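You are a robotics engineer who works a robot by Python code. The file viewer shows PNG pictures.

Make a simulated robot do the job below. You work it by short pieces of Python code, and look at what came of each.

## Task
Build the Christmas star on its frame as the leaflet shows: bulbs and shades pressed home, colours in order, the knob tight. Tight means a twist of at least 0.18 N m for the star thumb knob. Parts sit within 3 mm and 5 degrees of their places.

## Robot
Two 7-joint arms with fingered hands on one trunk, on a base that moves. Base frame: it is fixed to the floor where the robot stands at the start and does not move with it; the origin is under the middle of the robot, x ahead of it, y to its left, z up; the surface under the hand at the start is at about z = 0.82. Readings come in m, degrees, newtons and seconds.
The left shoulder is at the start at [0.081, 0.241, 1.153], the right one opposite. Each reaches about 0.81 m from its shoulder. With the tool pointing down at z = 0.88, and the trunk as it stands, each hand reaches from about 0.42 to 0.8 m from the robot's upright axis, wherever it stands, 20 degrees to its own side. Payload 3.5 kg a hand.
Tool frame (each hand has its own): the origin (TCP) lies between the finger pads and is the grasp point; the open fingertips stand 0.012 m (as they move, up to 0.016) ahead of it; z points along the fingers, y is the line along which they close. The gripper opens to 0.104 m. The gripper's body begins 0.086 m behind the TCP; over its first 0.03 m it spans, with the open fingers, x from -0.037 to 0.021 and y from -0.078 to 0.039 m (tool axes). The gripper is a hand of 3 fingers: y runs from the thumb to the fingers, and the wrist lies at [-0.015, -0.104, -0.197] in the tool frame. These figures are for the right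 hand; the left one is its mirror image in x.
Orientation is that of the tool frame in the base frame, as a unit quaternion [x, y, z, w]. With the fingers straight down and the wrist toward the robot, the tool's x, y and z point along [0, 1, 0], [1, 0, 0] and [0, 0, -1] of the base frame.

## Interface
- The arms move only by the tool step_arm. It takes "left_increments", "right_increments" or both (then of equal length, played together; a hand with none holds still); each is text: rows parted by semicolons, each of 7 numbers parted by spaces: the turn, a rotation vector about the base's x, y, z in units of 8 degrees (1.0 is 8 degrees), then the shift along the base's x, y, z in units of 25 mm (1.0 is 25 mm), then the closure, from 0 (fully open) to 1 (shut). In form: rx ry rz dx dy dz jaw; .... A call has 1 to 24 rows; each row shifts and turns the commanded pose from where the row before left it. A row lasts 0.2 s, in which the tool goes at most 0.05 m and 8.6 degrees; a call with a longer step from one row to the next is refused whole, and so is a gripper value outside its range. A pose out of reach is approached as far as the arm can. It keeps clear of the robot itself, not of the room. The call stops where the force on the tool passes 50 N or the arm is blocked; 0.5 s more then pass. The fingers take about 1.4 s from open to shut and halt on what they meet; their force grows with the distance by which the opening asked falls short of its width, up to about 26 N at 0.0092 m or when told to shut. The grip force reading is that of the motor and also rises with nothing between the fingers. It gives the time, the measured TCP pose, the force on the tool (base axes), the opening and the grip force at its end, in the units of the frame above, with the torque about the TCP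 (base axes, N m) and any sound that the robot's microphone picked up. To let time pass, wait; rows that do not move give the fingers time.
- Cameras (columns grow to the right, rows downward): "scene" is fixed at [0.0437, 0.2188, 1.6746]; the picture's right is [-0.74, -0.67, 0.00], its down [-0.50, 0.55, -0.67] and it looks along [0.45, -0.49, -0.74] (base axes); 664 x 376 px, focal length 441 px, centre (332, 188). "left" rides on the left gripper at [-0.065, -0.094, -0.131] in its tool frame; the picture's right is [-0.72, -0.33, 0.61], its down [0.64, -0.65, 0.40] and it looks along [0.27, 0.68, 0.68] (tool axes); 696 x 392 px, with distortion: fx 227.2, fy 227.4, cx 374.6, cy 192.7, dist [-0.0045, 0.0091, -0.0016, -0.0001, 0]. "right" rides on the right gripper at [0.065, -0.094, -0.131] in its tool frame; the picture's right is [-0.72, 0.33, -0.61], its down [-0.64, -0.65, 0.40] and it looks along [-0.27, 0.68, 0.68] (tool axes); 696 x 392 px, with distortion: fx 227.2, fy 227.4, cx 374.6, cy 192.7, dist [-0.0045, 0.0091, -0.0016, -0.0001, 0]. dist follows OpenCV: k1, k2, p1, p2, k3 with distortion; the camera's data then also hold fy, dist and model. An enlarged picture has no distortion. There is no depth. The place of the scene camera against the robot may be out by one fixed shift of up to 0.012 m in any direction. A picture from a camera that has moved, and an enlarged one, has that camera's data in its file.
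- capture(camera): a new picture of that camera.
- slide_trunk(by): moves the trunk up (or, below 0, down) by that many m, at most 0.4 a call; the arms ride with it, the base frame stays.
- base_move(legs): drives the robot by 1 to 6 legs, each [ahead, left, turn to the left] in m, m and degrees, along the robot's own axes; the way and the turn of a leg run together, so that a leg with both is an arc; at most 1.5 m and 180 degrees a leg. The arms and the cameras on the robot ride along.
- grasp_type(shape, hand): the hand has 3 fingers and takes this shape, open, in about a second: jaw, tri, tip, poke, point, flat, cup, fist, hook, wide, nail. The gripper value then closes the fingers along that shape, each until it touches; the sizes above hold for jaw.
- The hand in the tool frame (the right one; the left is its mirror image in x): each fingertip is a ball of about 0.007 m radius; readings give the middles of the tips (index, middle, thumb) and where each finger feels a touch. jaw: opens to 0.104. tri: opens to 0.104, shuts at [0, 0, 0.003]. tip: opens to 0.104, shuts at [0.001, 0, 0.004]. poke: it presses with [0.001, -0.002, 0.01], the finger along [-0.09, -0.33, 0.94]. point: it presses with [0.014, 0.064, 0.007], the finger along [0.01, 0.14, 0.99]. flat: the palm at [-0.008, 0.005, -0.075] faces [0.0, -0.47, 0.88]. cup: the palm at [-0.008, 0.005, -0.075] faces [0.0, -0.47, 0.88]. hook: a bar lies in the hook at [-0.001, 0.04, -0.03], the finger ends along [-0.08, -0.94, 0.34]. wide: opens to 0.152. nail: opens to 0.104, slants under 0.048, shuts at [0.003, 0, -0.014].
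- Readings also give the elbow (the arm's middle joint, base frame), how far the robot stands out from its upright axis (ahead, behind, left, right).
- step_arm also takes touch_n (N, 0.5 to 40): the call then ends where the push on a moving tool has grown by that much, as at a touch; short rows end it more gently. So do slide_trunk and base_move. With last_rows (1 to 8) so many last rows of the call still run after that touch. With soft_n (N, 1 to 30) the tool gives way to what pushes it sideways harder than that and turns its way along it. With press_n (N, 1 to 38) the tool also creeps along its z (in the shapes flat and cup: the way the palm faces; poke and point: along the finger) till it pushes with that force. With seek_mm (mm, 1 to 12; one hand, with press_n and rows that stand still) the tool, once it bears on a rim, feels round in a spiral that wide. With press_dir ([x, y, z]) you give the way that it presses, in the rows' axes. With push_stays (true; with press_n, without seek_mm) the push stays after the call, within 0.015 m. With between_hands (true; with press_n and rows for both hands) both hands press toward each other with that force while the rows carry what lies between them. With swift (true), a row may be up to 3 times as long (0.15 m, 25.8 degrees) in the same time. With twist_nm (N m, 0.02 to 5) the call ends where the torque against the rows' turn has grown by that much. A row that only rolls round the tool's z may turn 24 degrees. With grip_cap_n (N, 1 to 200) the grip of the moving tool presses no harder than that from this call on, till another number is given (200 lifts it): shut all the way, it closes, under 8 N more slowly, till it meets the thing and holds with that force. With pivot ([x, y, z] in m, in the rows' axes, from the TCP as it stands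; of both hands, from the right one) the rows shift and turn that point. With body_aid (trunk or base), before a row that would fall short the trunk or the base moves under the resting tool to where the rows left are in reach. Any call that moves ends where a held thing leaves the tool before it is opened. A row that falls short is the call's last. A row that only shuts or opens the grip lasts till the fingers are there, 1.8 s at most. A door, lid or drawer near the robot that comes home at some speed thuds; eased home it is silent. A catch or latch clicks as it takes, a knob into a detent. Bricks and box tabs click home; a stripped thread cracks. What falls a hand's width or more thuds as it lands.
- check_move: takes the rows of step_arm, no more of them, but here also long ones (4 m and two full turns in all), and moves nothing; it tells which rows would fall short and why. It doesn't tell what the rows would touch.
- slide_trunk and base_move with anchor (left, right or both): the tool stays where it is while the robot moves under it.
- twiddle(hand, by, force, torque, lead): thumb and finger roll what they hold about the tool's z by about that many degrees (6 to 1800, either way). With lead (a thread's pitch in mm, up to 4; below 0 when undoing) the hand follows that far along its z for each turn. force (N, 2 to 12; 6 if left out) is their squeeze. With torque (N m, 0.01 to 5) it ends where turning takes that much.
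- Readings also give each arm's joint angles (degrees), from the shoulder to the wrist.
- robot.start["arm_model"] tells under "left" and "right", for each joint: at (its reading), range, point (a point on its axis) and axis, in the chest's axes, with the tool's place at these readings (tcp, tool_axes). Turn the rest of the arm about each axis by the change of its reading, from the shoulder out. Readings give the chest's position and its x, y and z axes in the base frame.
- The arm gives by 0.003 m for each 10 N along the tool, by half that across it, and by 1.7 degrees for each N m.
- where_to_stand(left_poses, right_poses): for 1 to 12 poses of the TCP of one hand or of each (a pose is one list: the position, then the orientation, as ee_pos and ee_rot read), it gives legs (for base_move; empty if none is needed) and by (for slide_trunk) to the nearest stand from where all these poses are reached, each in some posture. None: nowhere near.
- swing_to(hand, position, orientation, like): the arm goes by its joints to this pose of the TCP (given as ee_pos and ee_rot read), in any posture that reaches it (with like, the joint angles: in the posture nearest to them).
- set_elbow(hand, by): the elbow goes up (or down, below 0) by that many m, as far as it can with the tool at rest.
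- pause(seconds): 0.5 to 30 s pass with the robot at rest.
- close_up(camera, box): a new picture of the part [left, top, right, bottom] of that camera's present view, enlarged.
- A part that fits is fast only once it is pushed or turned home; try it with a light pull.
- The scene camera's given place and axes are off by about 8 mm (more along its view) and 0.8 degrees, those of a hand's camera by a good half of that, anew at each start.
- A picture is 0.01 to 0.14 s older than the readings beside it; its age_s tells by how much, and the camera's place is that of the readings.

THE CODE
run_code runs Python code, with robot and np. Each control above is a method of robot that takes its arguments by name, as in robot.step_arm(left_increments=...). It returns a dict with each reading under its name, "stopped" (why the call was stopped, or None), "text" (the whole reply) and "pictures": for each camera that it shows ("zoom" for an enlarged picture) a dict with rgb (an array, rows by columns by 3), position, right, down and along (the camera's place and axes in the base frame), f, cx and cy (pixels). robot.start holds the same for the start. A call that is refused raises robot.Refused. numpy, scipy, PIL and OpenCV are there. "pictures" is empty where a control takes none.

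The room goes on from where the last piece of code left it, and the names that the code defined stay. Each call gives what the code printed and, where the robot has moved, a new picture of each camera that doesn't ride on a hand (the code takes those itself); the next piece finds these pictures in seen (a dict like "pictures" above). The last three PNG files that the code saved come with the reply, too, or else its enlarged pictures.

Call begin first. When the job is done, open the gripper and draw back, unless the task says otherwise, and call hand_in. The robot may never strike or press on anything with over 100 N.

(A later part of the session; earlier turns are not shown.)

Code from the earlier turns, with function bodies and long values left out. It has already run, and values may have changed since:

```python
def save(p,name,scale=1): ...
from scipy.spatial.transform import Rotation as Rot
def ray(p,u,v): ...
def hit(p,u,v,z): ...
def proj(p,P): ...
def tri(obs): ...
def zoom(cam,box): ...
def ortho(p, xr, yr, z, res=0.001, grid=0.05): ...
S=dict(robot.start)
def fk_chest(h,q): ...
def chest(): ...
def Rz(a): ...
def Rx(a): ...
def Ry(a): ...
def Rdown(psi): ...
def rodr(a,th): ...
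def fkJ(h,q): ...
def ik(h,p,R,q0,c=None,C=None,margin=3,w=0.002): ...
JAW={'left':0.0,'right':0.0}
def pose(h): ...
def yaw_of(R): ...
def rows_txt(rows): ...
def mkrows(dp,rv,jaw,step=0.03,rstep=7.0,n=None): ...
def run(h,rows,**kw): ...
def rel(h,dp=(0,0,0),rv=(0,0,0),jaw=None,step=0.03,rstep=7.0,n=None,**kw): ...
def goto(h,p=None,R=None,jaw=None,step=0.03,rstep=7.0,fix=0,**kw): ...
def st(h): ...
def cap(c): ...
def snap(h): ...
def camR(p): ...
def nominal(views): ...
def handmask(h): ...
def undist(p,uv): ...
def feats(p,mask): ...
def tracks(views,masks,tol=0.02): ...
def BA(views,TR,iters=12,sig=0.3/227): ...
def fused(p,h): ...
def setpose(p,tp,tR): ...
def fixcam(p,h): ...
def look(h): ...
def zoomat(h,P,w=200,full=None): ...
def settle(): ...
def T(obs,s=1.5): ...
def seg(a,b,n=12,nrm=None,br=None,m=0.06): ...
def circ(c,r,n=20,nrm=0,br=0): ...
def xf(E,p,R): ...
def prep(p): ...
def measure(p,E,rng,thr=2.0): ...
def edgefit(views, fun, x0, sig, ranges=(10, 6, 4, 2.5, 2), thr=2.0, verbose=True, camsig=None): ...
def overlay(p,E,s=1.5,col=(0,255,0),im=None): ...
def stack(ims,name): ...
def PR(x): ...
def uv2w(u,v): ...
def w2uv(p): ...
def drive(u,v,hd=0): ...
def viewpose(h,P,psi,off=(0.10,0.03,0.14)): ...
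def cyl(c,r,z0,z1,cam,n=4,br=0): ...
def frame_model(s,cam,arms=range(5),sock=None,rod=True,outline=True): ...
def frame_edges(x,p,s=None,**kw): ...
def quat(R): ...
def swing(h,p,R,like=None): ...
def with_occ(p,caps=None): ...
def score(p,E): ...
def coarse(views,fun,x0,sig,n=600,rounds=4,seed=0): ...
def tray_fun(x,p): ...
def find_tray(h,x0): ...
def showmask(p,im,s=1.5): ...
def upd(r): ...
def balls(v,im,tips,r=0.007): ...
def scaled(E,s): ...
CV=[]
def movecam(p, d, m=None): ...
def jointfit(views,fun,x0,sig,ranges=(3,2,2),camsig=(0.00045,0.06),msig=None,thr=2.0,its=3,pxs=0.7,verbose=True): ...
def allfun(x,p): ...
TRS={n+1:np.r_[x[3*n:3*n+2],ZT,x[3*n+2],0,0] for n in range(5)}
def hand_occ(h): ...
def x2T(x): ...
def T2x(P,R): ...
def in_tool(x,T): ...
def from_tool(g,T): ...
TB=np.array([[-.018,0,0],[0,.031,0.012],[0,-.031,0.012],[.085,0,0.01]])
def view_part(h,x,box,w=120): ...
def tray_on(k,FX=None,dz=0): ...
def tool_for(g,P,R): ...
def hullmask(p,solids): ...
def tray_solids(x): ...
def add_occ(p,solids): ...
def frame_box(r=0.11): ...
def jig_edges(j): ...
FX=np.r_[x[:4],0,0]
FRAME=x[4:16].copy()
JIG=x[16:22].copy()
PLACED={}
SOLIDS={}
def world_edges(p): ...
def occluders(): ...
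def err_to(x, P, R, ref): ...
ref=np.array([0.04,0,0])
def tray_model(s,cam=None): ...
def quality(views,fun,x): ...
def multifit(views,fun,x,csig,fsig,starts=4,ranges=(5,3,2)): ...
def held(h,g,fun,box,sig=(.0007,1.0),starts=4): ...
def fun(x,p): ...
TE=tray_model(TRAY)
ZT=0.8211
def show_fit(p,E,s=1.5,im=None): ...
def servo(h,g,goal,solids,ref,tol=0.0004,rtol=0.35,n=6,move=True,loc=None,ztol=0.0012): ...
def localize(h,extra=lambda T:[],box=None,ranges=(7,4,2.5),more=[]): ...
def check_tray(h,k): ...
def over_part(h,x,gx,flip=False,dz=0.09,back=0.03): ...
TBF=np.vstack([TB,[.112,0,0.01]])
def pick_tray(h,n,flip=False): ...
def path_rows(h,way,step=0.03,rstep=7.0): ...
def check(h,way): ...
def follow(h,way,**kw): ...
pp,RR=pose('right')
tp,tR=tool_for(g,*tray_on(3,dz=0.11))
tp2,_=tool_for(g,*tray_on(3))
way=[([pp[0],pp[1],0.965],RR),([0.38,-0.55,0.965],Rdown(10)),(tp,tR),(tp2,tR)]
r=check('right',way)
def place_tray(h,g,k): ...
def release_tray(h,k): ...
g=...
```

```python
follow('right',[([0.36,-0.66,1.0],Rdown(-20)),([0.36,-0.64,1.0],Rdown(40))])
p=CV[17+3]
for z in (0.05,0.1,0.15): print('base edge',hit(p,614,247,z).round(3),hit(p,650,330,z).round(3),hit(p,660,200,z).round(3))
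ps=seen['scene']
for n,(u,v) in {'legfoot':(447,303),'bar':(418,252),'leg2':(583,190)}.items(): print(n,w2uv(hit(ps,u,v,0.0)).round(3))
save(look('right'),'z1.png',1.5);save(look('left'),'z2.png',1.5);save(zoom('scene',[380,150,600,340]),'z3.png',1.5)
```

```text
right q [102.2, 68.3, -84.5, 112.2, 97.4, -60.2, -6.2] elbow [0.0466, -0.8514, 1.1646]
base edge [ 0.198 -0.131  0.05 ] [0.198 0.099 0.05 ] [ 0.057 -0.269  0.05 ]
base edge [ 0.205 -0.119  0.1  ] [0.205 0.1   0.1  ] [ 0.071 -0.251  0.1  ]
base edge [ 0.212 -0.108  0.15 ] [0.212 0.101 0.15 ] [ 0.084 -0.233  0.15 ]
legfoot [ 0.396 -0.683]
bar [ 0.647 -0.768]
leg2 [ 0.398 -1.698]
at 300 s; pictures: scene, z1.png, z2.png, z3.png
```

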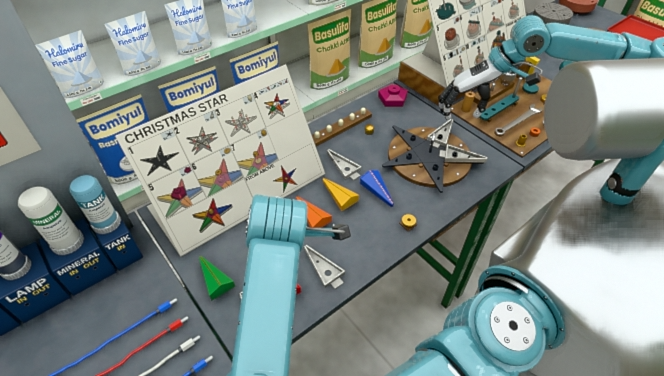

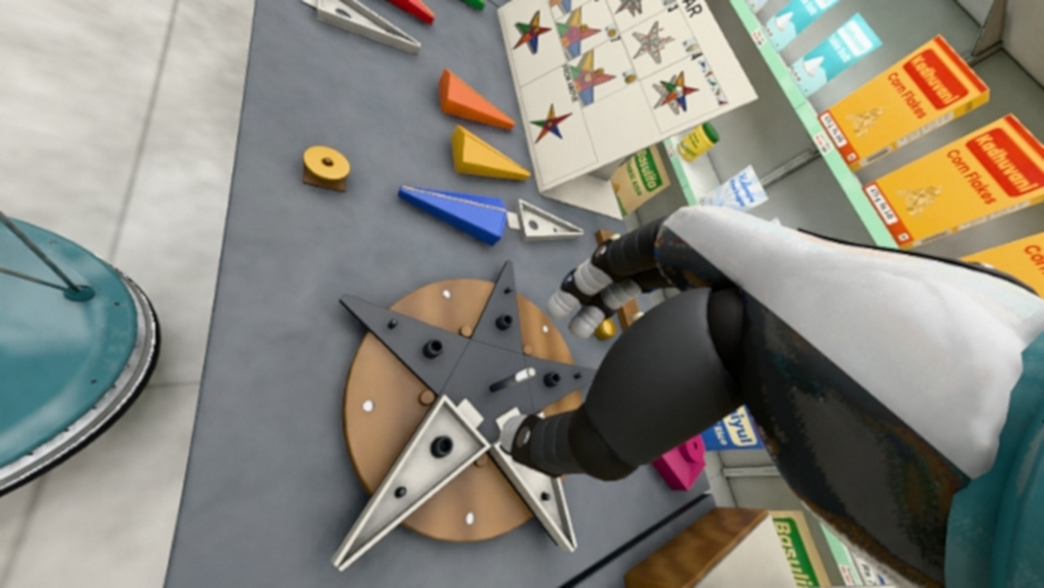

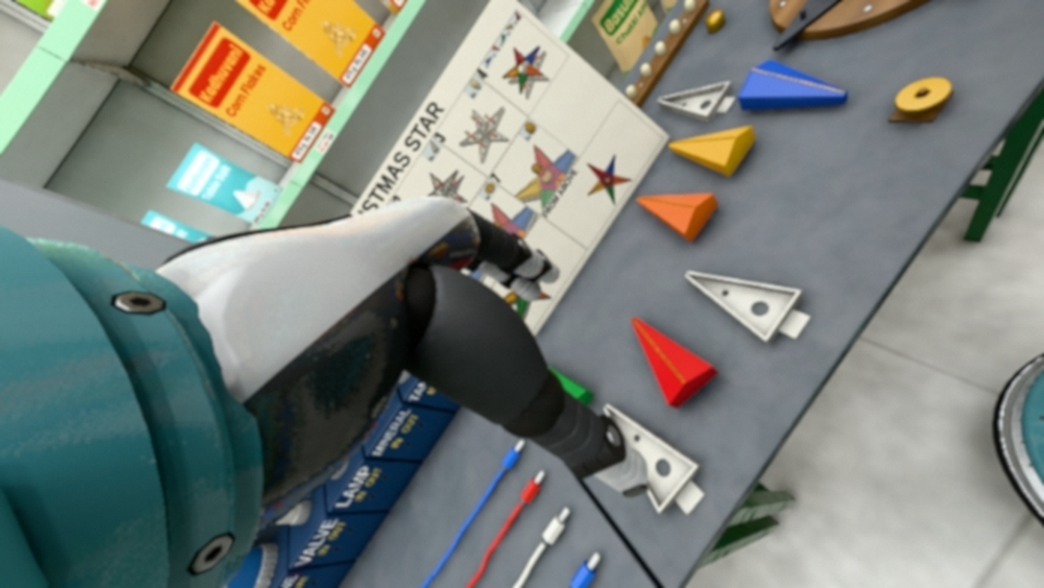

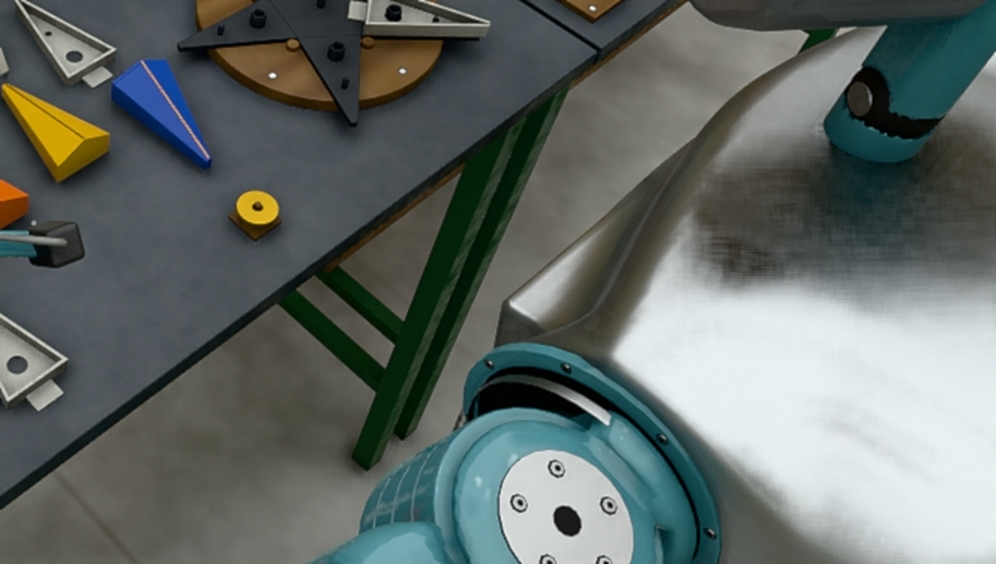

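```python
drive(0.04,-0.25)
p,R=over_part('right',TRS[5],0.0385,dz=0.085,back=0.02);p2,_=over_part('right',TRS[5],0.0385,dz=0.012,back=0.0)
tp,tR=tool_for(g,*tray_on(0))
check('right',[(p+[0,0,0.06],R),(p2,R),(p+[0,0,0.06],R),(tp+[0,0,0.11],tR),(tp,tR)])
follow('right',[(p+[-0.03,-0.03,0.08],R)]);settle()
f=look('right');fl=look('left');ortho(f,(0.45,0.75),(-0.65,-0.3),ZT,0.0004).save('z1.png');save(f,'z2.png',1.5)
```

```text
base [0.0013, -0.2534, -9.5] [ 0.044 -0.25 ] None
check: every row is in reach
right fingertips at the last pose, as now bent (base frame): [[0.494, -0.611, 0.849], [0.511, -0.614, 0.849], [0.489, -0.68, 0.849]]
right q [98.1, 35.2, -81.0, 71.4, 116.5, -75.8, -56.0] elbow [0.2746, -0.6993, 1.1487]
at 303 s; pictures: scene, z1.png, z2.png
```

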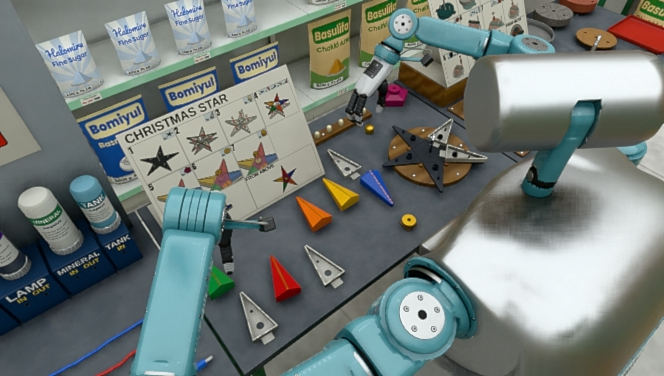

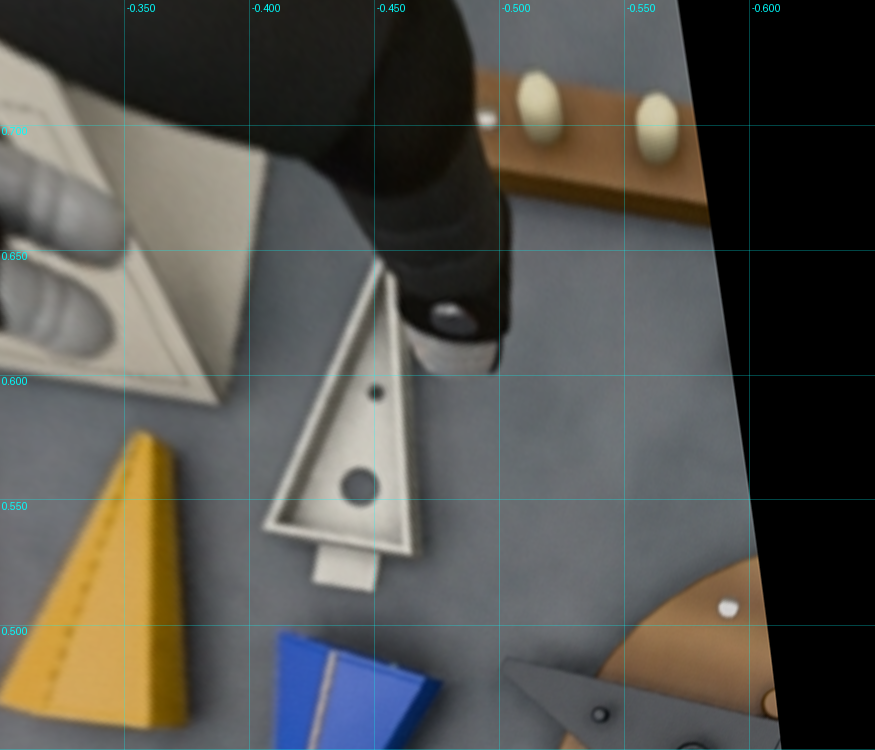

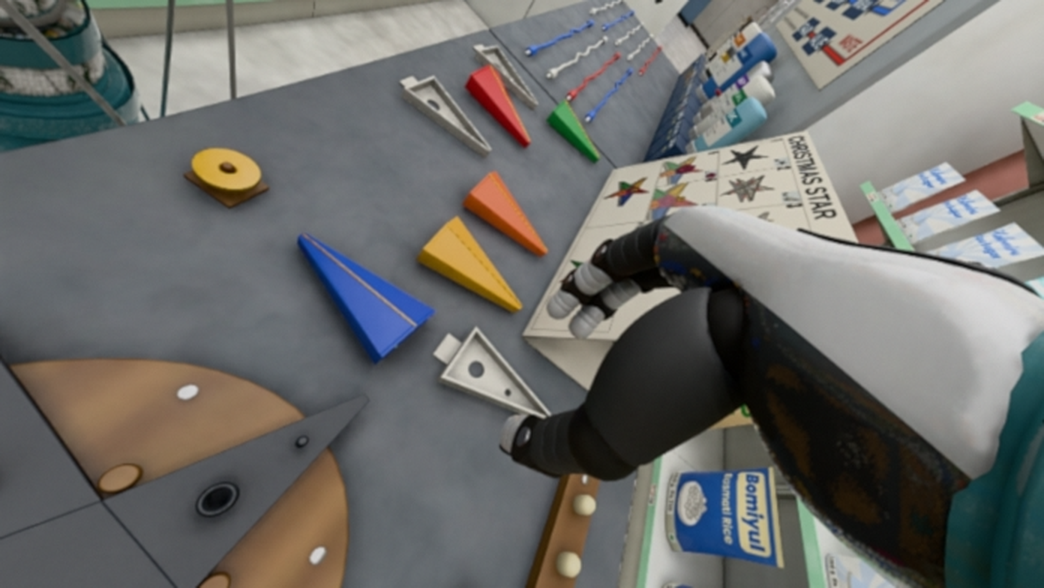

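```python
g=pick_tray('right',5)
```

```text
q [196, 196] of 208
found [ 0.5307 -0.4401  0.8211 -9.7537  0.      0.    ] [ 2.000e-04 -1.000e-04 -2.000e-04 -3.335e-01  0.000e+00  0.000e+00]
STOP stopped in row 10 (right hand): the force on the tool changed by as much as was asked; the commanded pose now lies on the row's line, as far along as the tool got
right t 310.7 p [ 0.5718 -0.4491  0.8324] yaw 80.02 tilt 0.26 F [-0.4, 0.3, 0.8] M [0.03, 0.0, 0.0] gap 0.053 grip 0.0
right t 313.8 p [ 0.5708 -0.4487  0.8334] yaw 80.02 tilt 0.26 F [-0.7, -0.1, -1.1] M [-0.03, -0.04, 0.01] gap 0.0339 grip 6.9
[[0.0085, 0.0228, 0.0038], [-0.0089, 0.0211, 0.0035], [0.0001, -0.0273, 0.0029]] [[0.0101, 0.0181, 0.0038], [-0.008, 0.0155, 0.003], [0.0003, -0.0219, 0.0034]]
 q [130, 53, 51, 41, 22] of 150
[ 0.5291 -0.4454  0.8212 -7.3145 -0.1775 -0.1854]
right t 316.8 p [ 0.5688 -0.449   0.9073] yaw 80.02 tilt 0.26 F [-0.4, 1.1, -0.6] M [-0.01, -0.03, 0.02] gap 0.032 grip 7.6
 q [124, 124] of 148
in hand [41.03 -4.27 13.48] change [-0.24 -0.16  1.22] [-0.29 -1.28 -0.2 ] world [ 0.5277 -0.4465  0.894  -7.1257 -1.4486  0.0547]
at 317 s; pictures: scene, z1.png
```

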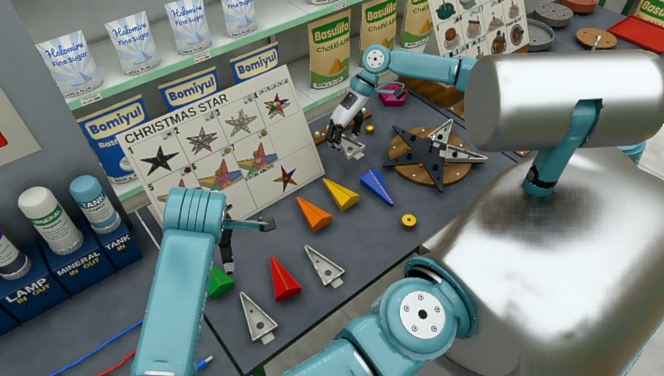

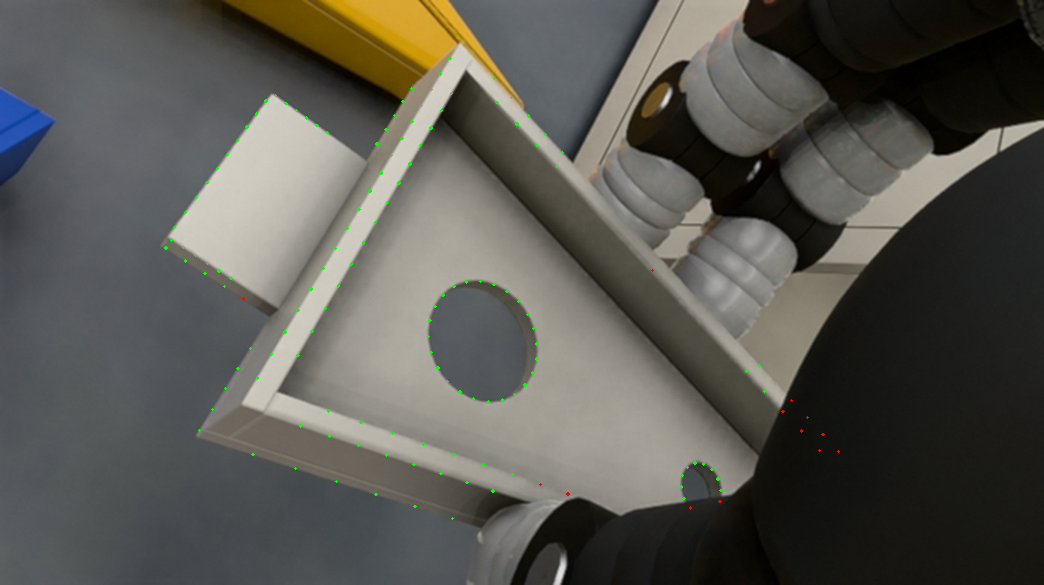

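```python
pp,RR=pose('right');tp,tR=tool_for(g,*tray_on(0,dz=0.10))
if follow('right',[([pp[0]-0.01,pp[1]-0.01,0.955],RR),(tp,tR)]):
    g,ok=place_tray('right',g,0);print(ok)
    if ok: release_tray('right',0)
```

```text
right q [92.5, 50.0, -77.6, 65.3, 118.7, -84.4, -72.2] elbow [0.2168, -0.7484, 1.1365]
right q [84.7, 48.3, -77.0, 62.8, 116.9, -78.8, -77.6] elbow [0.2174, -0.746, 1.102]
 q [119, 119, 118] of 148
in hand [41.61 -3.71 12.44] change [ 0.58  0.56 -1.04] [1.   1.51 0.52] world [  0.4573  -0.6409   0.8758 -10.0109   1.4395  -1.0911]
loc 167/191 [ 0.7 -0.   1.8]  err mm [-1.42 -0.14 -9.79] deg [ 0.83 -1.63  0.46]
loc 168/188 [ 0.1 -1.2  0.7]  err mm [ 0.2  -1.03 -0.75] deg [-0.13  0.15  0.18]
loc 168/188 [ 0.1 -1.3  0.7]  err mm [  0.18  -0.86 -10.88] deg [-0.12  0.16  0.2 ]
loc 167/185 [0.2 0.4 1.3]  err mm [-0.16 -0.3  -0.5 ] deg [-0.1   0.16  0.17]
STOP stopped in row 17 (right hand): the force on the tool changed by as much as was asked; the commanded pose now lies on the row's line, as far along as the tool got
right t 330.8 p [ 0.4984 -0.646   0.8528] yaw 77.82 tilt 1.26 F [0.8, 0.2, 0.7] M [-0.01, 0.05, -0.03] gap 0.0314 grip 7.3
 q [112, 112, 112] of 148
in hand [41.56 -4.03 12.14] change [-0.05 -0.32 -0.29] [ 0.2   0.26 -0.29] world [ 0.4568 -0.641   0.8407 -9.482   0.1907 -0.0841]
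loc 158/176 [-0.9 -0.6  0.9]  err mm [ 0.58  0.07 -0.65] deg [ 0.07 -0.18 -0.17]
True
None
loc 178/197 [-0.8 -0.4  0.4]  q [170, 170] of 189
tray 0 off [-0.6  -0.22  0.78] [-0.22  0.17  0.35]
at 336 s; pictures: scene, z1.png, z2.png
```

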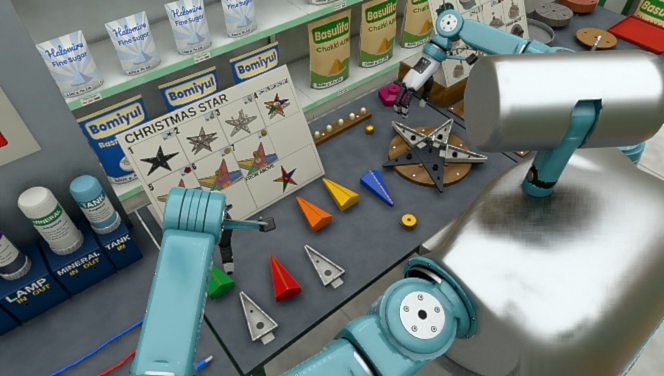

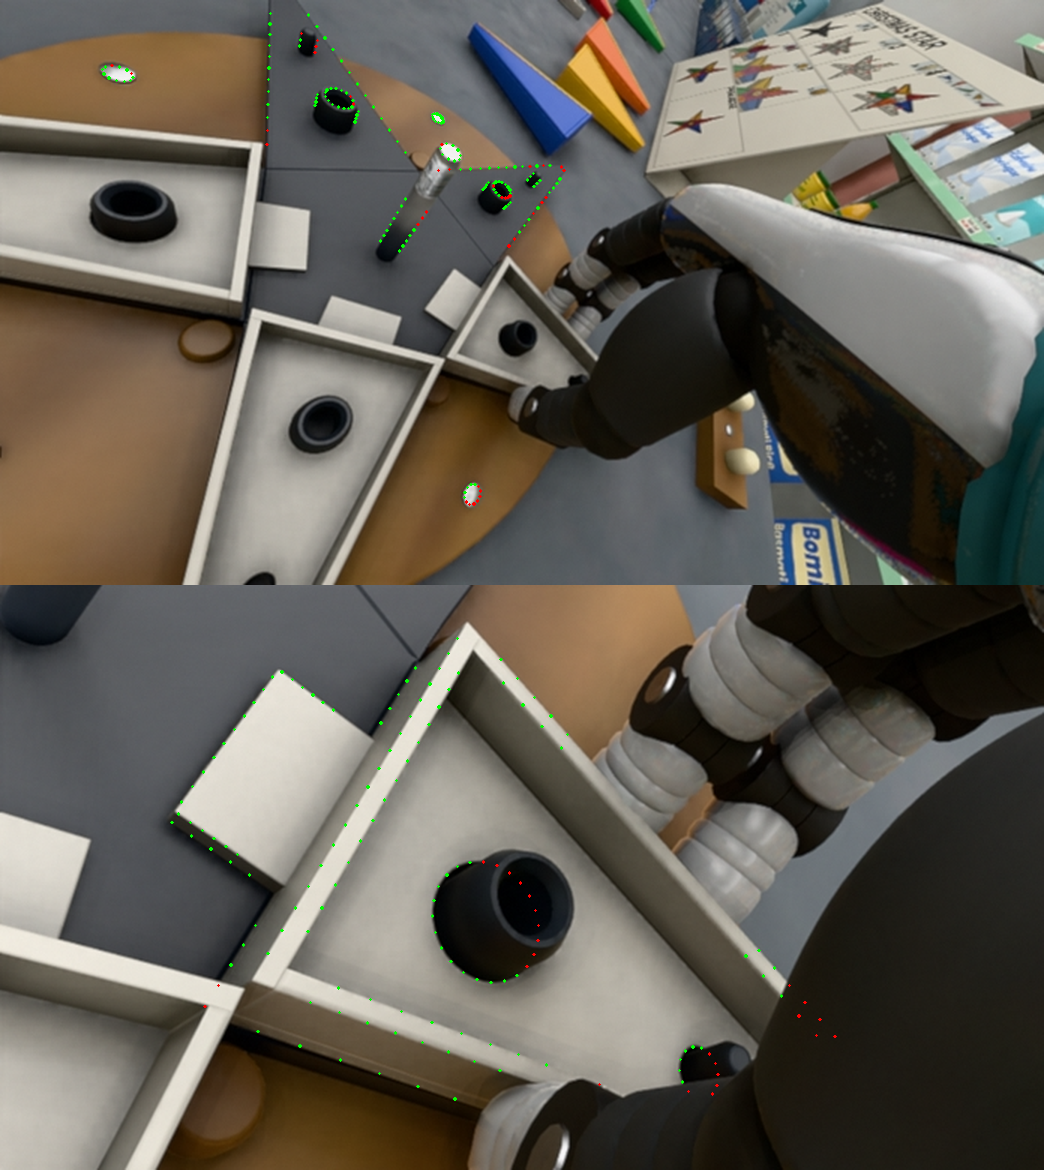

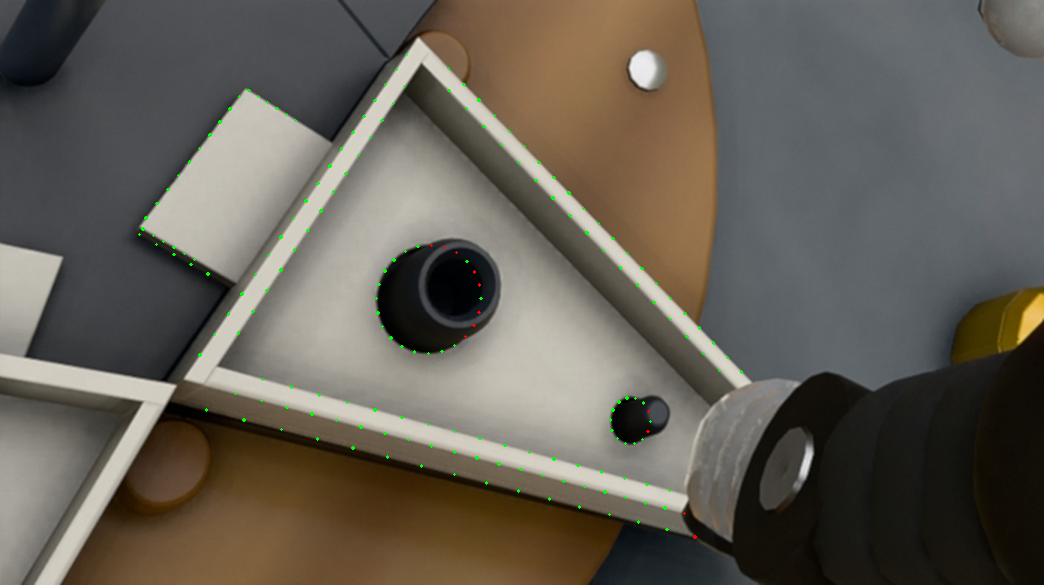

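```python
def rob(x,y,z,psi):
    bx,by,bh=S['robot x, y, heading'];return np.array([bx,by,0])+Rz(bh)@[x,y,z],Rdown(psi+bh)
def park(h,z=1.05):
    pp,RR=pose(h);sg=1 if h=='right' else -1
    way=[]
    if pp[2]<0.98: way.append(([pp[0],pp[1],0.99],RR))
    return follow(h,way+[rob(0.42,-0.30*sg,z,25*sg)])
park('right');drive(-0.04,-0.27)
upd(robot.grasp_type(shape='tri',hand='left'));JAW['left']=0
def prefilter(p,E,solids):
    if not solids: return E
    m=hullmask(p,solids);uv=proj(p,E[:,:3]);H,W=m.shape
    return E[m[np.clip(uv[:,1],0,H-1).astype(int),np.clip(uv[:,0],0,W-1).astype(int)]==0]
BULBED=set();SHADED={}
def world_edges(p):
    free=[k for k in range(5) if k not in PLACED]
    E=[jig_edges(JIG)]
    if free: E.append(frame_edges(FX,p,arms=free,sock=free,rod=False))
    top=[s for v in SOLIDS.values() for s in v]
    E=[prefilter(p,np.vstack(E),[s for x in PLACED.values() for s in tray_solids(x)]+top)]
    P,R=PR(FX);up=[]
    for k in PLACED:
        if k in SHADED: continue
        if k not in BULBED: up.append(xf(circ([FRAME[3],0,FRAME[6]],FRAME[5],16,0,1),P,R@Rz(72*k)))
        t=xf(TE,*PR(PLACED[k]));up.append(t[TE[:,2]>0.01][::3])
    if up: E.append(prefilter(p,np.vstack(up),top))
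    E.append(frame_edges(FX,p,arms=[],sock=[]))
    return np.vstack(E)
def localize(h,extra=lambda T:[],box=None,ranges=(6,4,2.5)):
    v=with_occ(zoomat(h,frame_box(0.10) if box is None else box));ex=extra(v['T'])
    if ex: v=add_occ(v,ex)
    E=world_edges(v)
    _,_,vs,info=jointfit([v],lambda x,p:E,[0],[0],ranges=ranges,camsig=(0.0006,0.07),verbose=False)
    print('loc %d/%d'%info['inl'][0],(info['d'][0][:3]*1e3).round(1),end=' ')
    return vs[0]['T'],vs[0]
for k in PLACED: PLACED[k]=np.r_[tray_on(k)[0][:2]*0.4+PLACED[k][:2]*0.6,FX[2]+0.0002,PLACED[k][3],0,0]
p,R=over_part('left',TRS[2],0.0385,dz=0.15,back=0.02)
if follow('left',[(p,R)]): g=pick_tray('left',2)
```

```text
right q [102.0, 84.5, -71.0, 131.1, 89.6, -71.7, 24.3] elbow [0.043, -0.8072, 1.1685]
base [-0.0832, -0.2614, -9.4] [-0.038 -0.272] None
left q [99.3, 57.5, -87.6, 105.4, 116.9, -65.4, -48.0] elbow [0.2552, 0.1688, 1.1588]
 q [166, 166] of 182
found [ 0.3534 -0.1635  0.8209 -9.607   0.      0.    ] [ 0.0004  0.0001 -0.0004  0.0664  0.      0.    ]
STOP stopped in row 10 (left hand): the force on the tool changed by as much as was asked; the commanded pose now lies on the row's line, as far along as the tool got
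left t 351.9 p [ 0.3905 -0.1676  0.8318] yaw -99.29 tilt 0.11 F [0.1, 0.1, 1.4] M [-0.03, -0.01, -0.01] gap 0.0542 grip 0.0
left t 354.7 p [ 0.3904 -0.1678  0.8322] yaw -99.29 tilt 0.11 F [-0.4, -0.4, 1.6] M [-0.03, 0.03, -0.03] gap 0.0331 grip 7.5
[[-0.0091, 0.0237, 0.0042], [0.0082, 0.0221, 0.0041], [-0.0001, -0.0275, 0.0031]] [[-0.0104, 0.0201, 0.0061], [0.0069, 0.0167, 0.0043], [-0.0011, -0.0221, 0.0029]]
 q [52, 52, 52, 49, 7] of 147
[  0.3523  -0.1624   0.8216 -12.8974  -0.5911   0.9462]
left t 357.5 p [ 0.3894 -0.169   0.9079] yaw -99.29 tilt 0.11 F [-0.3, -0.3, -0.5] M [0.02, 0.01, -0.02] gap 0.0331 grip 6.5
 q [45, 45] of 147
in hand [-38.39   0.6   10.89] change [0.08 0.11 0.38] [-0.78  0.71  0.03] world [  0.3517  -0.1634   0.8973 -12.9002  -1.3554   0.3026]
at 358 s; pictures: scene, z1.png
```

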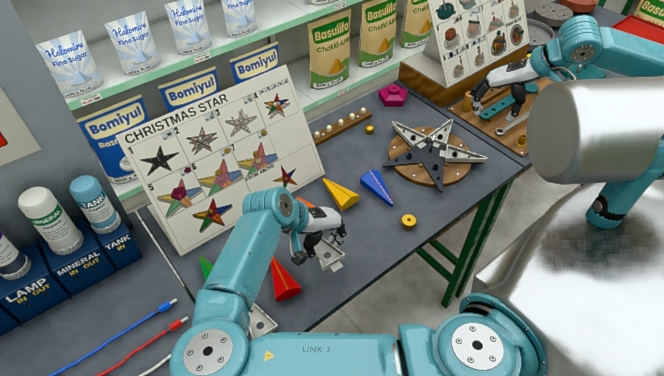

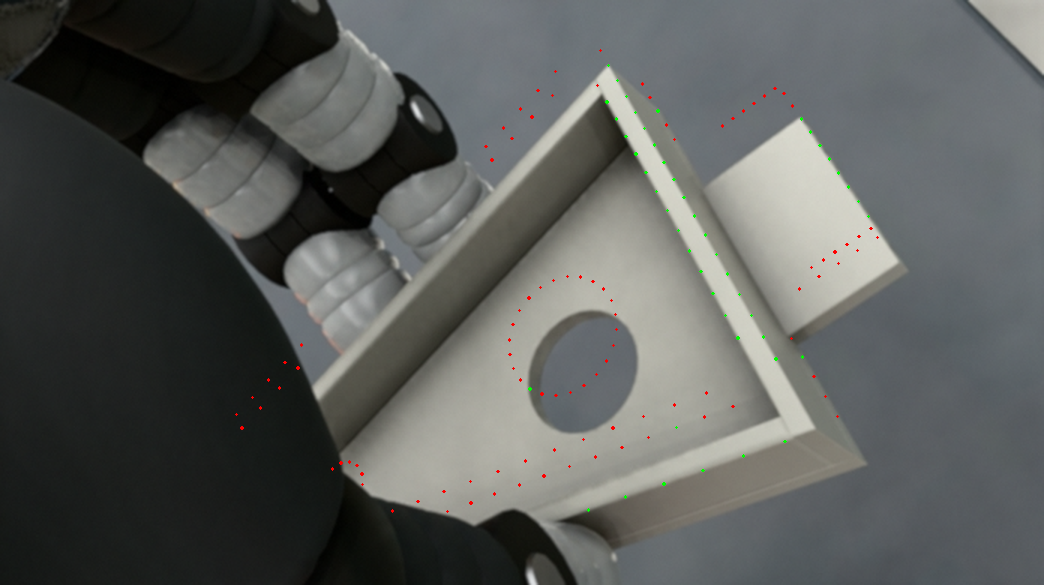

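```python
LASTQ=[0]
def multifit(views,fun,x,csig,fsig,starts=4,ranges=(5,3,2),need=0.62):
    best=[]
    for i in range(starts+12):
        x0=x if i==0 else coarse(views,fun,x,np.array(csig)*(1 if i<starts else 2),n=200 if i<starts else 500,seed=i)
        xt,sd,_=edgefit(views,fun,x0,fsig,ranges=ranges if i%2==0 else (14,9)+tuple(ranges),verbose=False);best.append((quality(views,fun,xt),xt))
        best.sort(key=lambda a:-a[0]);N=sum(measure(p,fun(best[0][1],p),2)[3].sum() for p in views)
        if i>=starts-1 and best[0][0]>need*N: break
    LASTQ[0]=best[0][0]/N
    print(' q',[round(b[0]) for b in best[:4]],'of',N,'' if LASTQ[0]>need else 'POOR FIT');return best[0][1]
g=(g[0]+[0,-0.005,0.001],g[1])
g,xt,v=held('left',g,tray_fun,TB,starts=3);show_fit(v,tray_fun(xt,v)).save('z1.png')
pp,RR=pose('left');follow('left',[([pp[0],pp[1],0.98],RR),rob(0.45,0.15,0.98,-50)])
drive(-0.02,-0.56)
tp,tR=tool_for(g,*tray_on(1));check('left',[(tp+[0,0,0.11],tR),(tp,tR)])
```

```text
q [107, 107, 107] of 128 
in hand [-37.99  -4.56  12.01] change [ 0.41 -0.15  0.12] [ 0.34 -0.81 -0.05] world [  0.3529  -0.1584   0.8962 -12.8582  -0.5252   0.5873]
left q [107.5, 58.4, -95.5, 124.9, 82.4, -53.5, 20.1] elbow [0.2515, 0.1719, 1.1827]
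base [-0.115, -0.5463, -9.6] [-0.021 -0.558] None
check: every row is in reach
left fingertips at the last pose, as now bent (base frame): [[0.473, -0.583, 0.848], [0.478, -0.567, 0.849], [0.43, -0.554, 0.85]]
at 363 s; pictures: scene, z1.png
```

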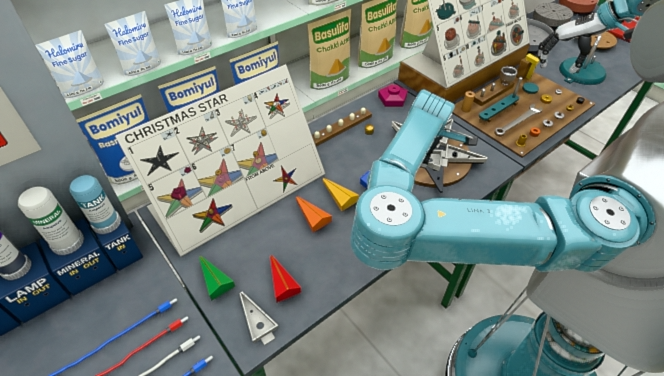

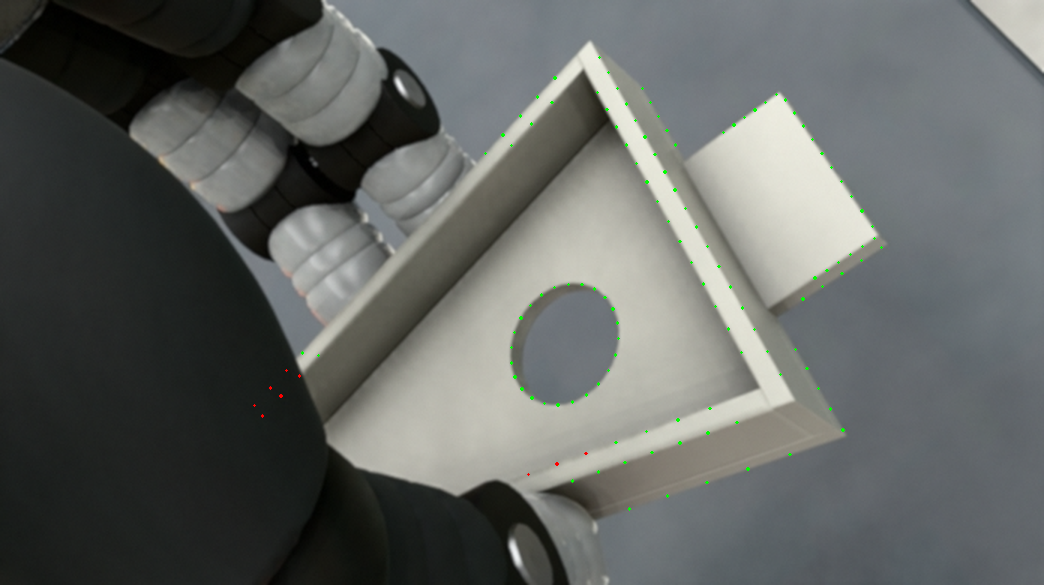

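```python
if follow('left',[(tp+[0,0,0.11],tR)]):
    g,ok=place_tray('left',g,1);print(ok)
    if ok: release_tray('left',1)
```

```text
left q [104.6, 32.0, -96.3, 103.2, 60.3, -66.1, 65.2] elbow [0.291, -0.2341, 1.1804]
left q [96.5, 30.6, -100.5, 101.6, 49.2, -61.1, 70.0] elbow [0.292, -0.2412, 1.1419]
 q [94, 94, 94] of 130 
in hand [-38.18  -4.95  11.54] change [-0.19 -0.39 -0.46] [ 0.52 -0.11 -0.05] world [ 0.4328 -0.5976  0.8748 62.366  -0.1792  0.3784]
loc 232/284 [ 0.9 -0.6  0.5]  err mm [ 1.42  0.28 -8.81] deg [-0.33 -0.29  0.08]
loc 227/276 [-0.4  0.1  0.1]  err mm [-0.75  0.84  0.89] deg [0.05 0.   0.13]
loc 224/276 [-0.4  0.1  0.2]  err mm [-0.77  0.92 -9.25] deg [0.03 0.04 0.13]
loc 215/273 [ 0.1  0.7 -0. ]  err mm [-0.14  0.11 -0.58] deg [-0.01  0.07  0.1 ]
STOP stopped in row 18 (left hand): the force on the tool changed by as much as was asked; the commanded pose now lies on the row's line, as far along as the tool got
left t 376.2 p [ 0.4548 -0.5655  0.8526] yaw -24.08 tilt 1.31 F [0.7, 1.5, 2.0] M [0.05, 0.02, 0.0] gap 0.0332 grip 6.9
 q [95, 95, 95] of 128 
in hand [-38.36  -5.22  11.26] change [-0.18 -0.28 -0.28] [ 0.07 -0.17  0.47] world [ 4.34500e-01 -5.98700e-01  8.41600e-01  6.19115e+01  1.92400e-01
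  2.40000e-02]
loc 211/264 [-0.6  0.4 -0.1]  err mm [ 0.78  0.53 -0.66] deg [ 0.16 -0.09  0.52]
True
None
loc 284/344 [-0.1  0.6 -0.3]  q [151, 151] of 190 
tray 1 off [-0.54 -0.64  0.54] [-0.06  0.14 -0.4 ]
at 382 s; pictures: scene, z1.png, z2.png
```

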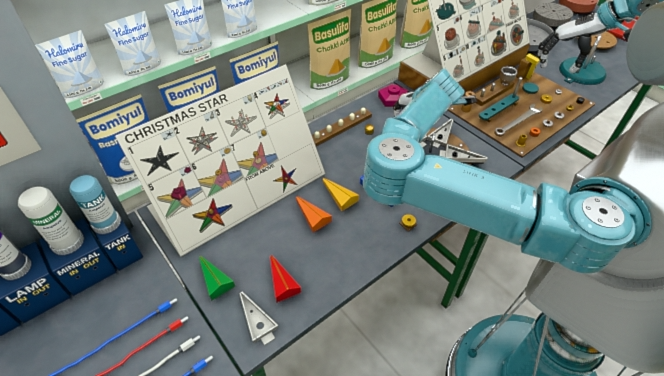

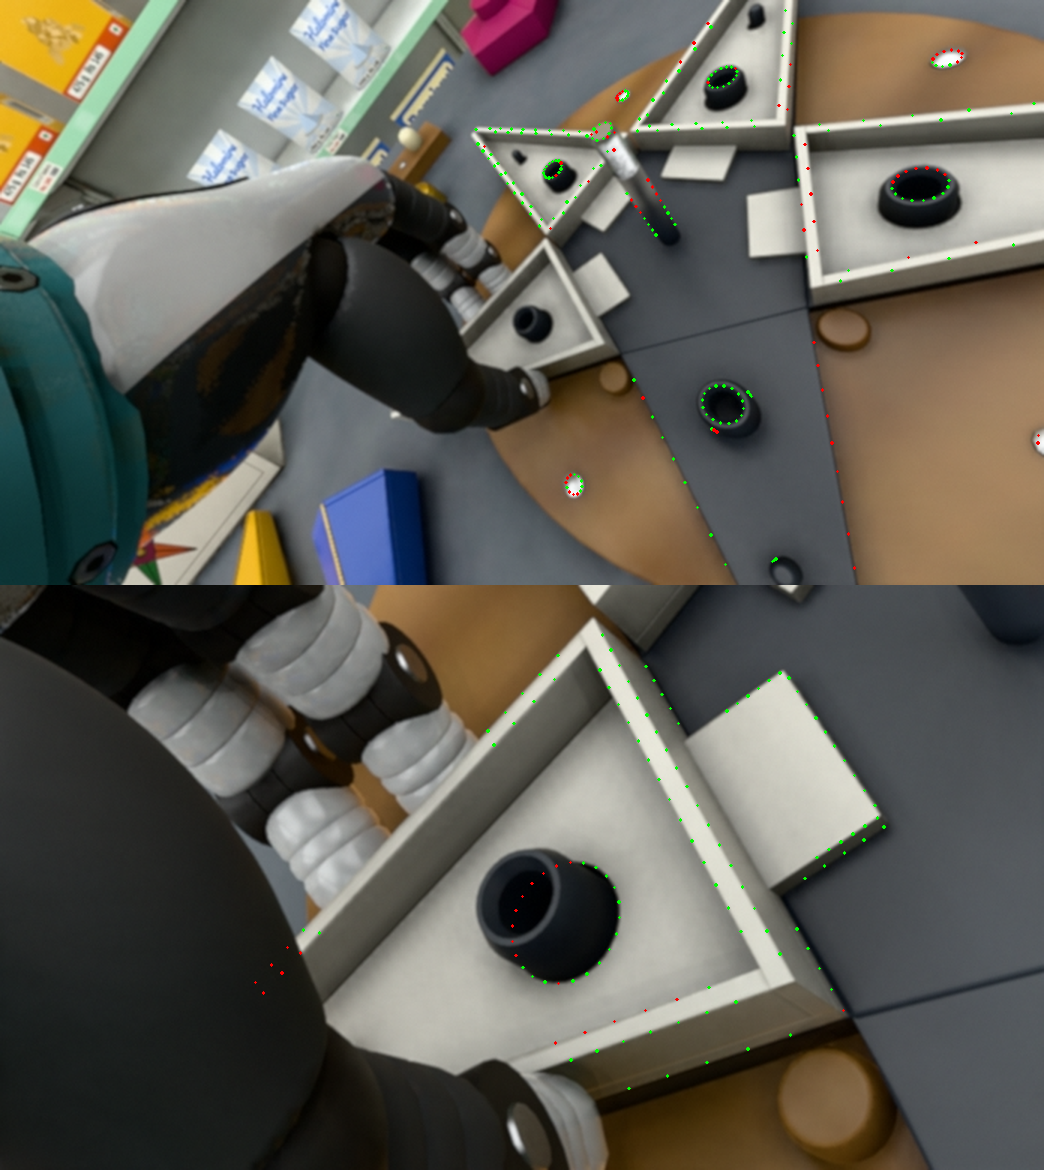

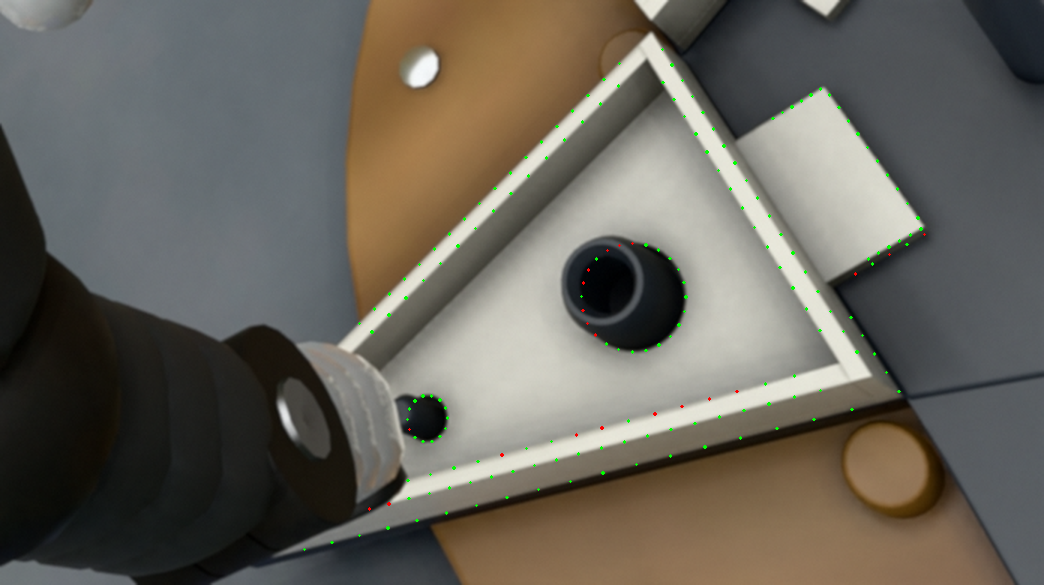

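```python
def pick_tray(h,n,flip=False):
    p,R=over_part(h,TRS[n],0.0385,flip,dz=0.085,back=0.02);goto(h,p,R,jaw=0.48);settle()
    v=view_part(h,TRS[n],TBF);x=multifit([v],tray_fun,TRS[n],[.001,.001,0,.6,0,0],[.002,.002,.0005,2,0,0],2);print('found',x.round(4),(x-TRS[n]).round(4))
    x=np.r_[(x[:2]+TRS[n][:2])/2 if np.abs(x[:2]-TRS[n][:2]).max()<0.0015 else x[:2],ZT,x[3],0,0]
    p,R=over_part(h,x,0.0385,flip,dz=0.04,back=0.001);goto(h,p,R,fix=1)
    r=goto(h,p-[0,0,0.02],R,step=0.006,touch_n=3)
    if r['stopped']: st(h);return None
    r=rel(h,(0,0,-0.010),step=0.001,touch_n=1.5);st(h)
    if r['stopped'] and pose(h)[0][2]>ZT+0.0145: return None
    rel(h,(0,0,0.001 if r['stopped'] else 0.0015))
    rel(h,jaw=1.0,grip_cap_n=7);rel(h,n=4);st(h);print(S[h+'_fingertips'],S.get(h+'_touch'))
    rel(h,(0,0,0.016),step=0.004);rel(h,(0,0,0.06),step=0.015);settle();st(h)
    g,xt,v=held(h,GL,tray_fun,TB,starts=3);show_fit(v,tray_fun(xt,v)).save('z1.png')
    return g
GL=g
PLACED[1]=np.r_[tray_on(1)[0][:2]*0.4+PLACED[1][:2]*0.6,FX[2]+0.0002,PLACED[1][3],0,0]
follow('left',[rob(0.47,0.15,1.0,-50)]);drive(-0.05,-0.16)
p,R=over_part('left',TRS[1],0.0385,dz=0.15,back=0.02)
if follow('left',[(p,R)]): g=pick_tray('left',1)
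```

```text
left q [107.8, 57.6, -90.4, 120.9, 87.6, -57.3, 15.9] elbow [0.2249, -0.1221, 1.1748]
base [-0.0778, -0.1422, -10.2] [-0.053 -0.153] None
left q [96.7, 65.1, -83.0, 101.5, 121.6, -74.7, -60.8] elbow [0.2475, 0.3078, 1.1463]
 q [178, 178] of 197 
found [  0.3742   0.0221   0.8202 -13.944    0.       0.    ] [-0.0001  0.0004 -0.0011 -0.0134  0.      0.    ]
STOP stopped in row 10 (left hand): the force on the tool changed by as much as was asked; the commanded pose now lies on the row's line, as far along as the tool got
left t 395.0 p [0.4141 0.0126 0.8309] yaw -104.14 tilt 0.16 F [0.0, 0.8, 0.7] M [-0.02, 0.01, 0.0] gap 0.0544 grip 0.1
left t 398.0 p [0.4126 0.0143 0.8326] yaw -104.25 tilt 0.16 F [-0.5, -0.9, 0.0] M [0.04, -0.01, -0.01] gap 0.0339 grip 7.0
[[-0.009, 0.0237, 0.0042], [0.0094, 0.0219, 0.0043], [0.0004, -0.0255, 0.0035]] [[-0.0098, 0.0201, 0.0035], [0.0069, 0.0166, 0.0023], [-0.0011, -0.0211, 0.0025]]
left t 400.8 p [0.4118 0.0147 0.9098] yaw -104.14 tilt 0.16 F [-1.0, 0.0, -1.3] M [-0.04, 0.01, 0.01] gap 0.0335 grip 7.2
 q [109, 109, 17] of 133 
in hand [-40.98  -2.75  12.34] change [-2.61  2.47  1.07] [-1.1   0.06 -3.02] world [  0.373    0.027    0.8977 -15.0918  -0.1028   0.1617]
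at 401 s; pictures: scene, z1.png
```

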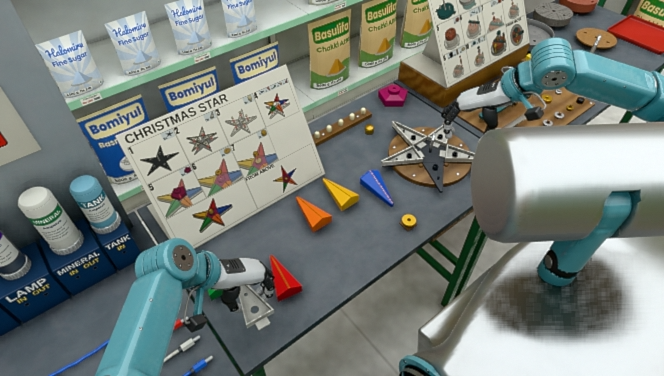

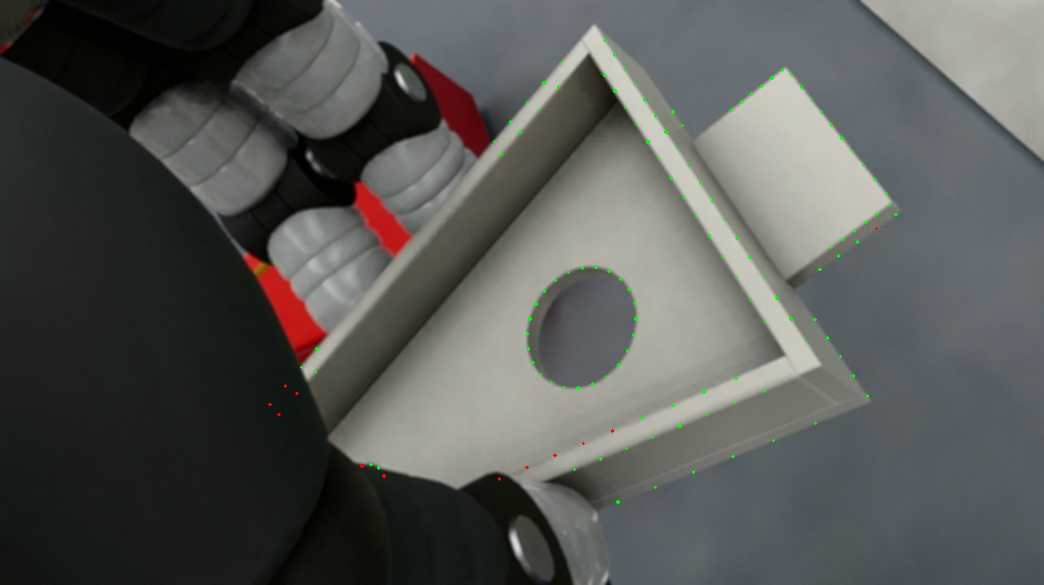

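```python
ps=seen['scene'];print('neighbour rod base',w2uv(hit(ps,583,70,0.83)).round(3),'leaflet2',w2uv(hit(ps,444,70,0.9)).round(3))
pp,RR=pose('left');follow('left',[([pp[0],pp[1],0.99],RR),rob(0.46,0.22,0.99,-20)])
follow('right',[rob(0.40,-0.28,1.10,30)])
drive(-0.04,-0.70)
tp,tR=tool_for(g,*tray_on(2));check('left',[(tp+[0,0,0.11],tR),(tp,tR)])
```

```text
neighbour rod base [ 0.506 -1.243] leaflet2 [ 0.73  -0.781]
left q [108.6, 68.3, -91.4, 133.4, 69.1, -67.4, 50.5] elbow [0.23, 0.3203, 1.171]
right q [108.2, 81.5, -64.7, 130.8, 99.4, -79.6, 22.7] elbow [-0.0233, -0.698, 1.1716]
base [-0.1557, -0.6722, -10.6] [-0.04  -0.689] None
check: every row is in reach
left fingertips at the last pose, as now bent (base frame): [[0.384, -0.563, 0.849], [0.369, -0.553, 0.849], [0.342, -0.593, 0.85]]
at 409 s; pictures: scene
```

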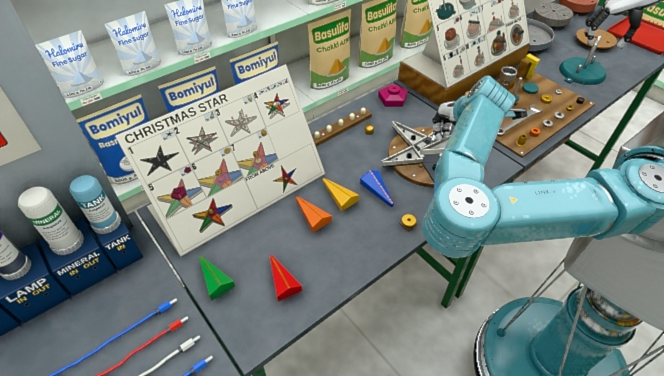

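```python
if follow('left',[(tp+[0,0,0.11],tR)]):
    g,ok=place_tray('left',g,2);print(ok)
    if ok: release_tray('left',2)
```

```text
left q [114.2, 32.0, -104.8, 115.9, 72.5, -105.6, 136.5] elbow [0.2525, -0.3649, 1.2086]
left q [109.2, 29.4, -113.3, 114.4, 66.1, -98.5, 141.8] elbow [0.2616, -0.3753, 1.1825]
 q [101, 101, 101] of 131 
in hand [-41.07  -3.38  12.55] change [-0.09 -0.63  0.21] [0.67 0.21 0.19] world [  0.3865  -0.6061   0.877  134.1465  -0.2935   0.6401]
loc 245/288 [-0.4  1.  -0. ]  err mm [ 8.000e-01 -1.000e-02 -1.051e+01] deg [ 0.22 -0.62  0.2 ]
loc 238/279 [-0.8  0.3  0. ]  err mm [ 0.05 -0.    0.66] deg [-0.07 -0.21  0.17]
loc 243/279 [-0.8  0.4  0. ]  err mm [-0.04 -0.02 -9.44] deg [-0.07 -0.19  0.17]
loc 240/279 [-0.4  0.9  0.2]  err mm [-0.26  0.14 -0.64] deg [-0.11 -0.25  0.17]
STOP stopped in row 19 (left hand): the force on the tool changed by as much as was asked; the commanded pose now lies on the row's line, as far along as the tool got
left t 423.5 p [ 0.3606 -0.5743  0.8525] yaw 45.44 tilt 0.73 F [-0.2, 0.5, 0.5] M [-0.06, 0.0, 0.02] gap 0.0341 grip 6.8
 q [98, 97, 97] of 134 
in hand [-41.19  -3.76  11.86] change [-0.12 -0.38 -0.68] [-0.85 -0.6   0.35] world [  0.3876  -0.6058   0.8409 133.8876   0.3795  -0.7281]
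loc 235/268 [-0.7  0.2  0.5]  err mm [-0.17  0.46 -0.45] deg [-0.24  0.79  0.41]
True
None
loc 312/351 [-0.2 -0.1  0.1]  q [157, 157] of 192 
tray 2 off [ 0.3  -0.5   0.31] [-0.14 -0.12 -0.01]
at 429 s; pictures: scene, z1.png, z2.png
```

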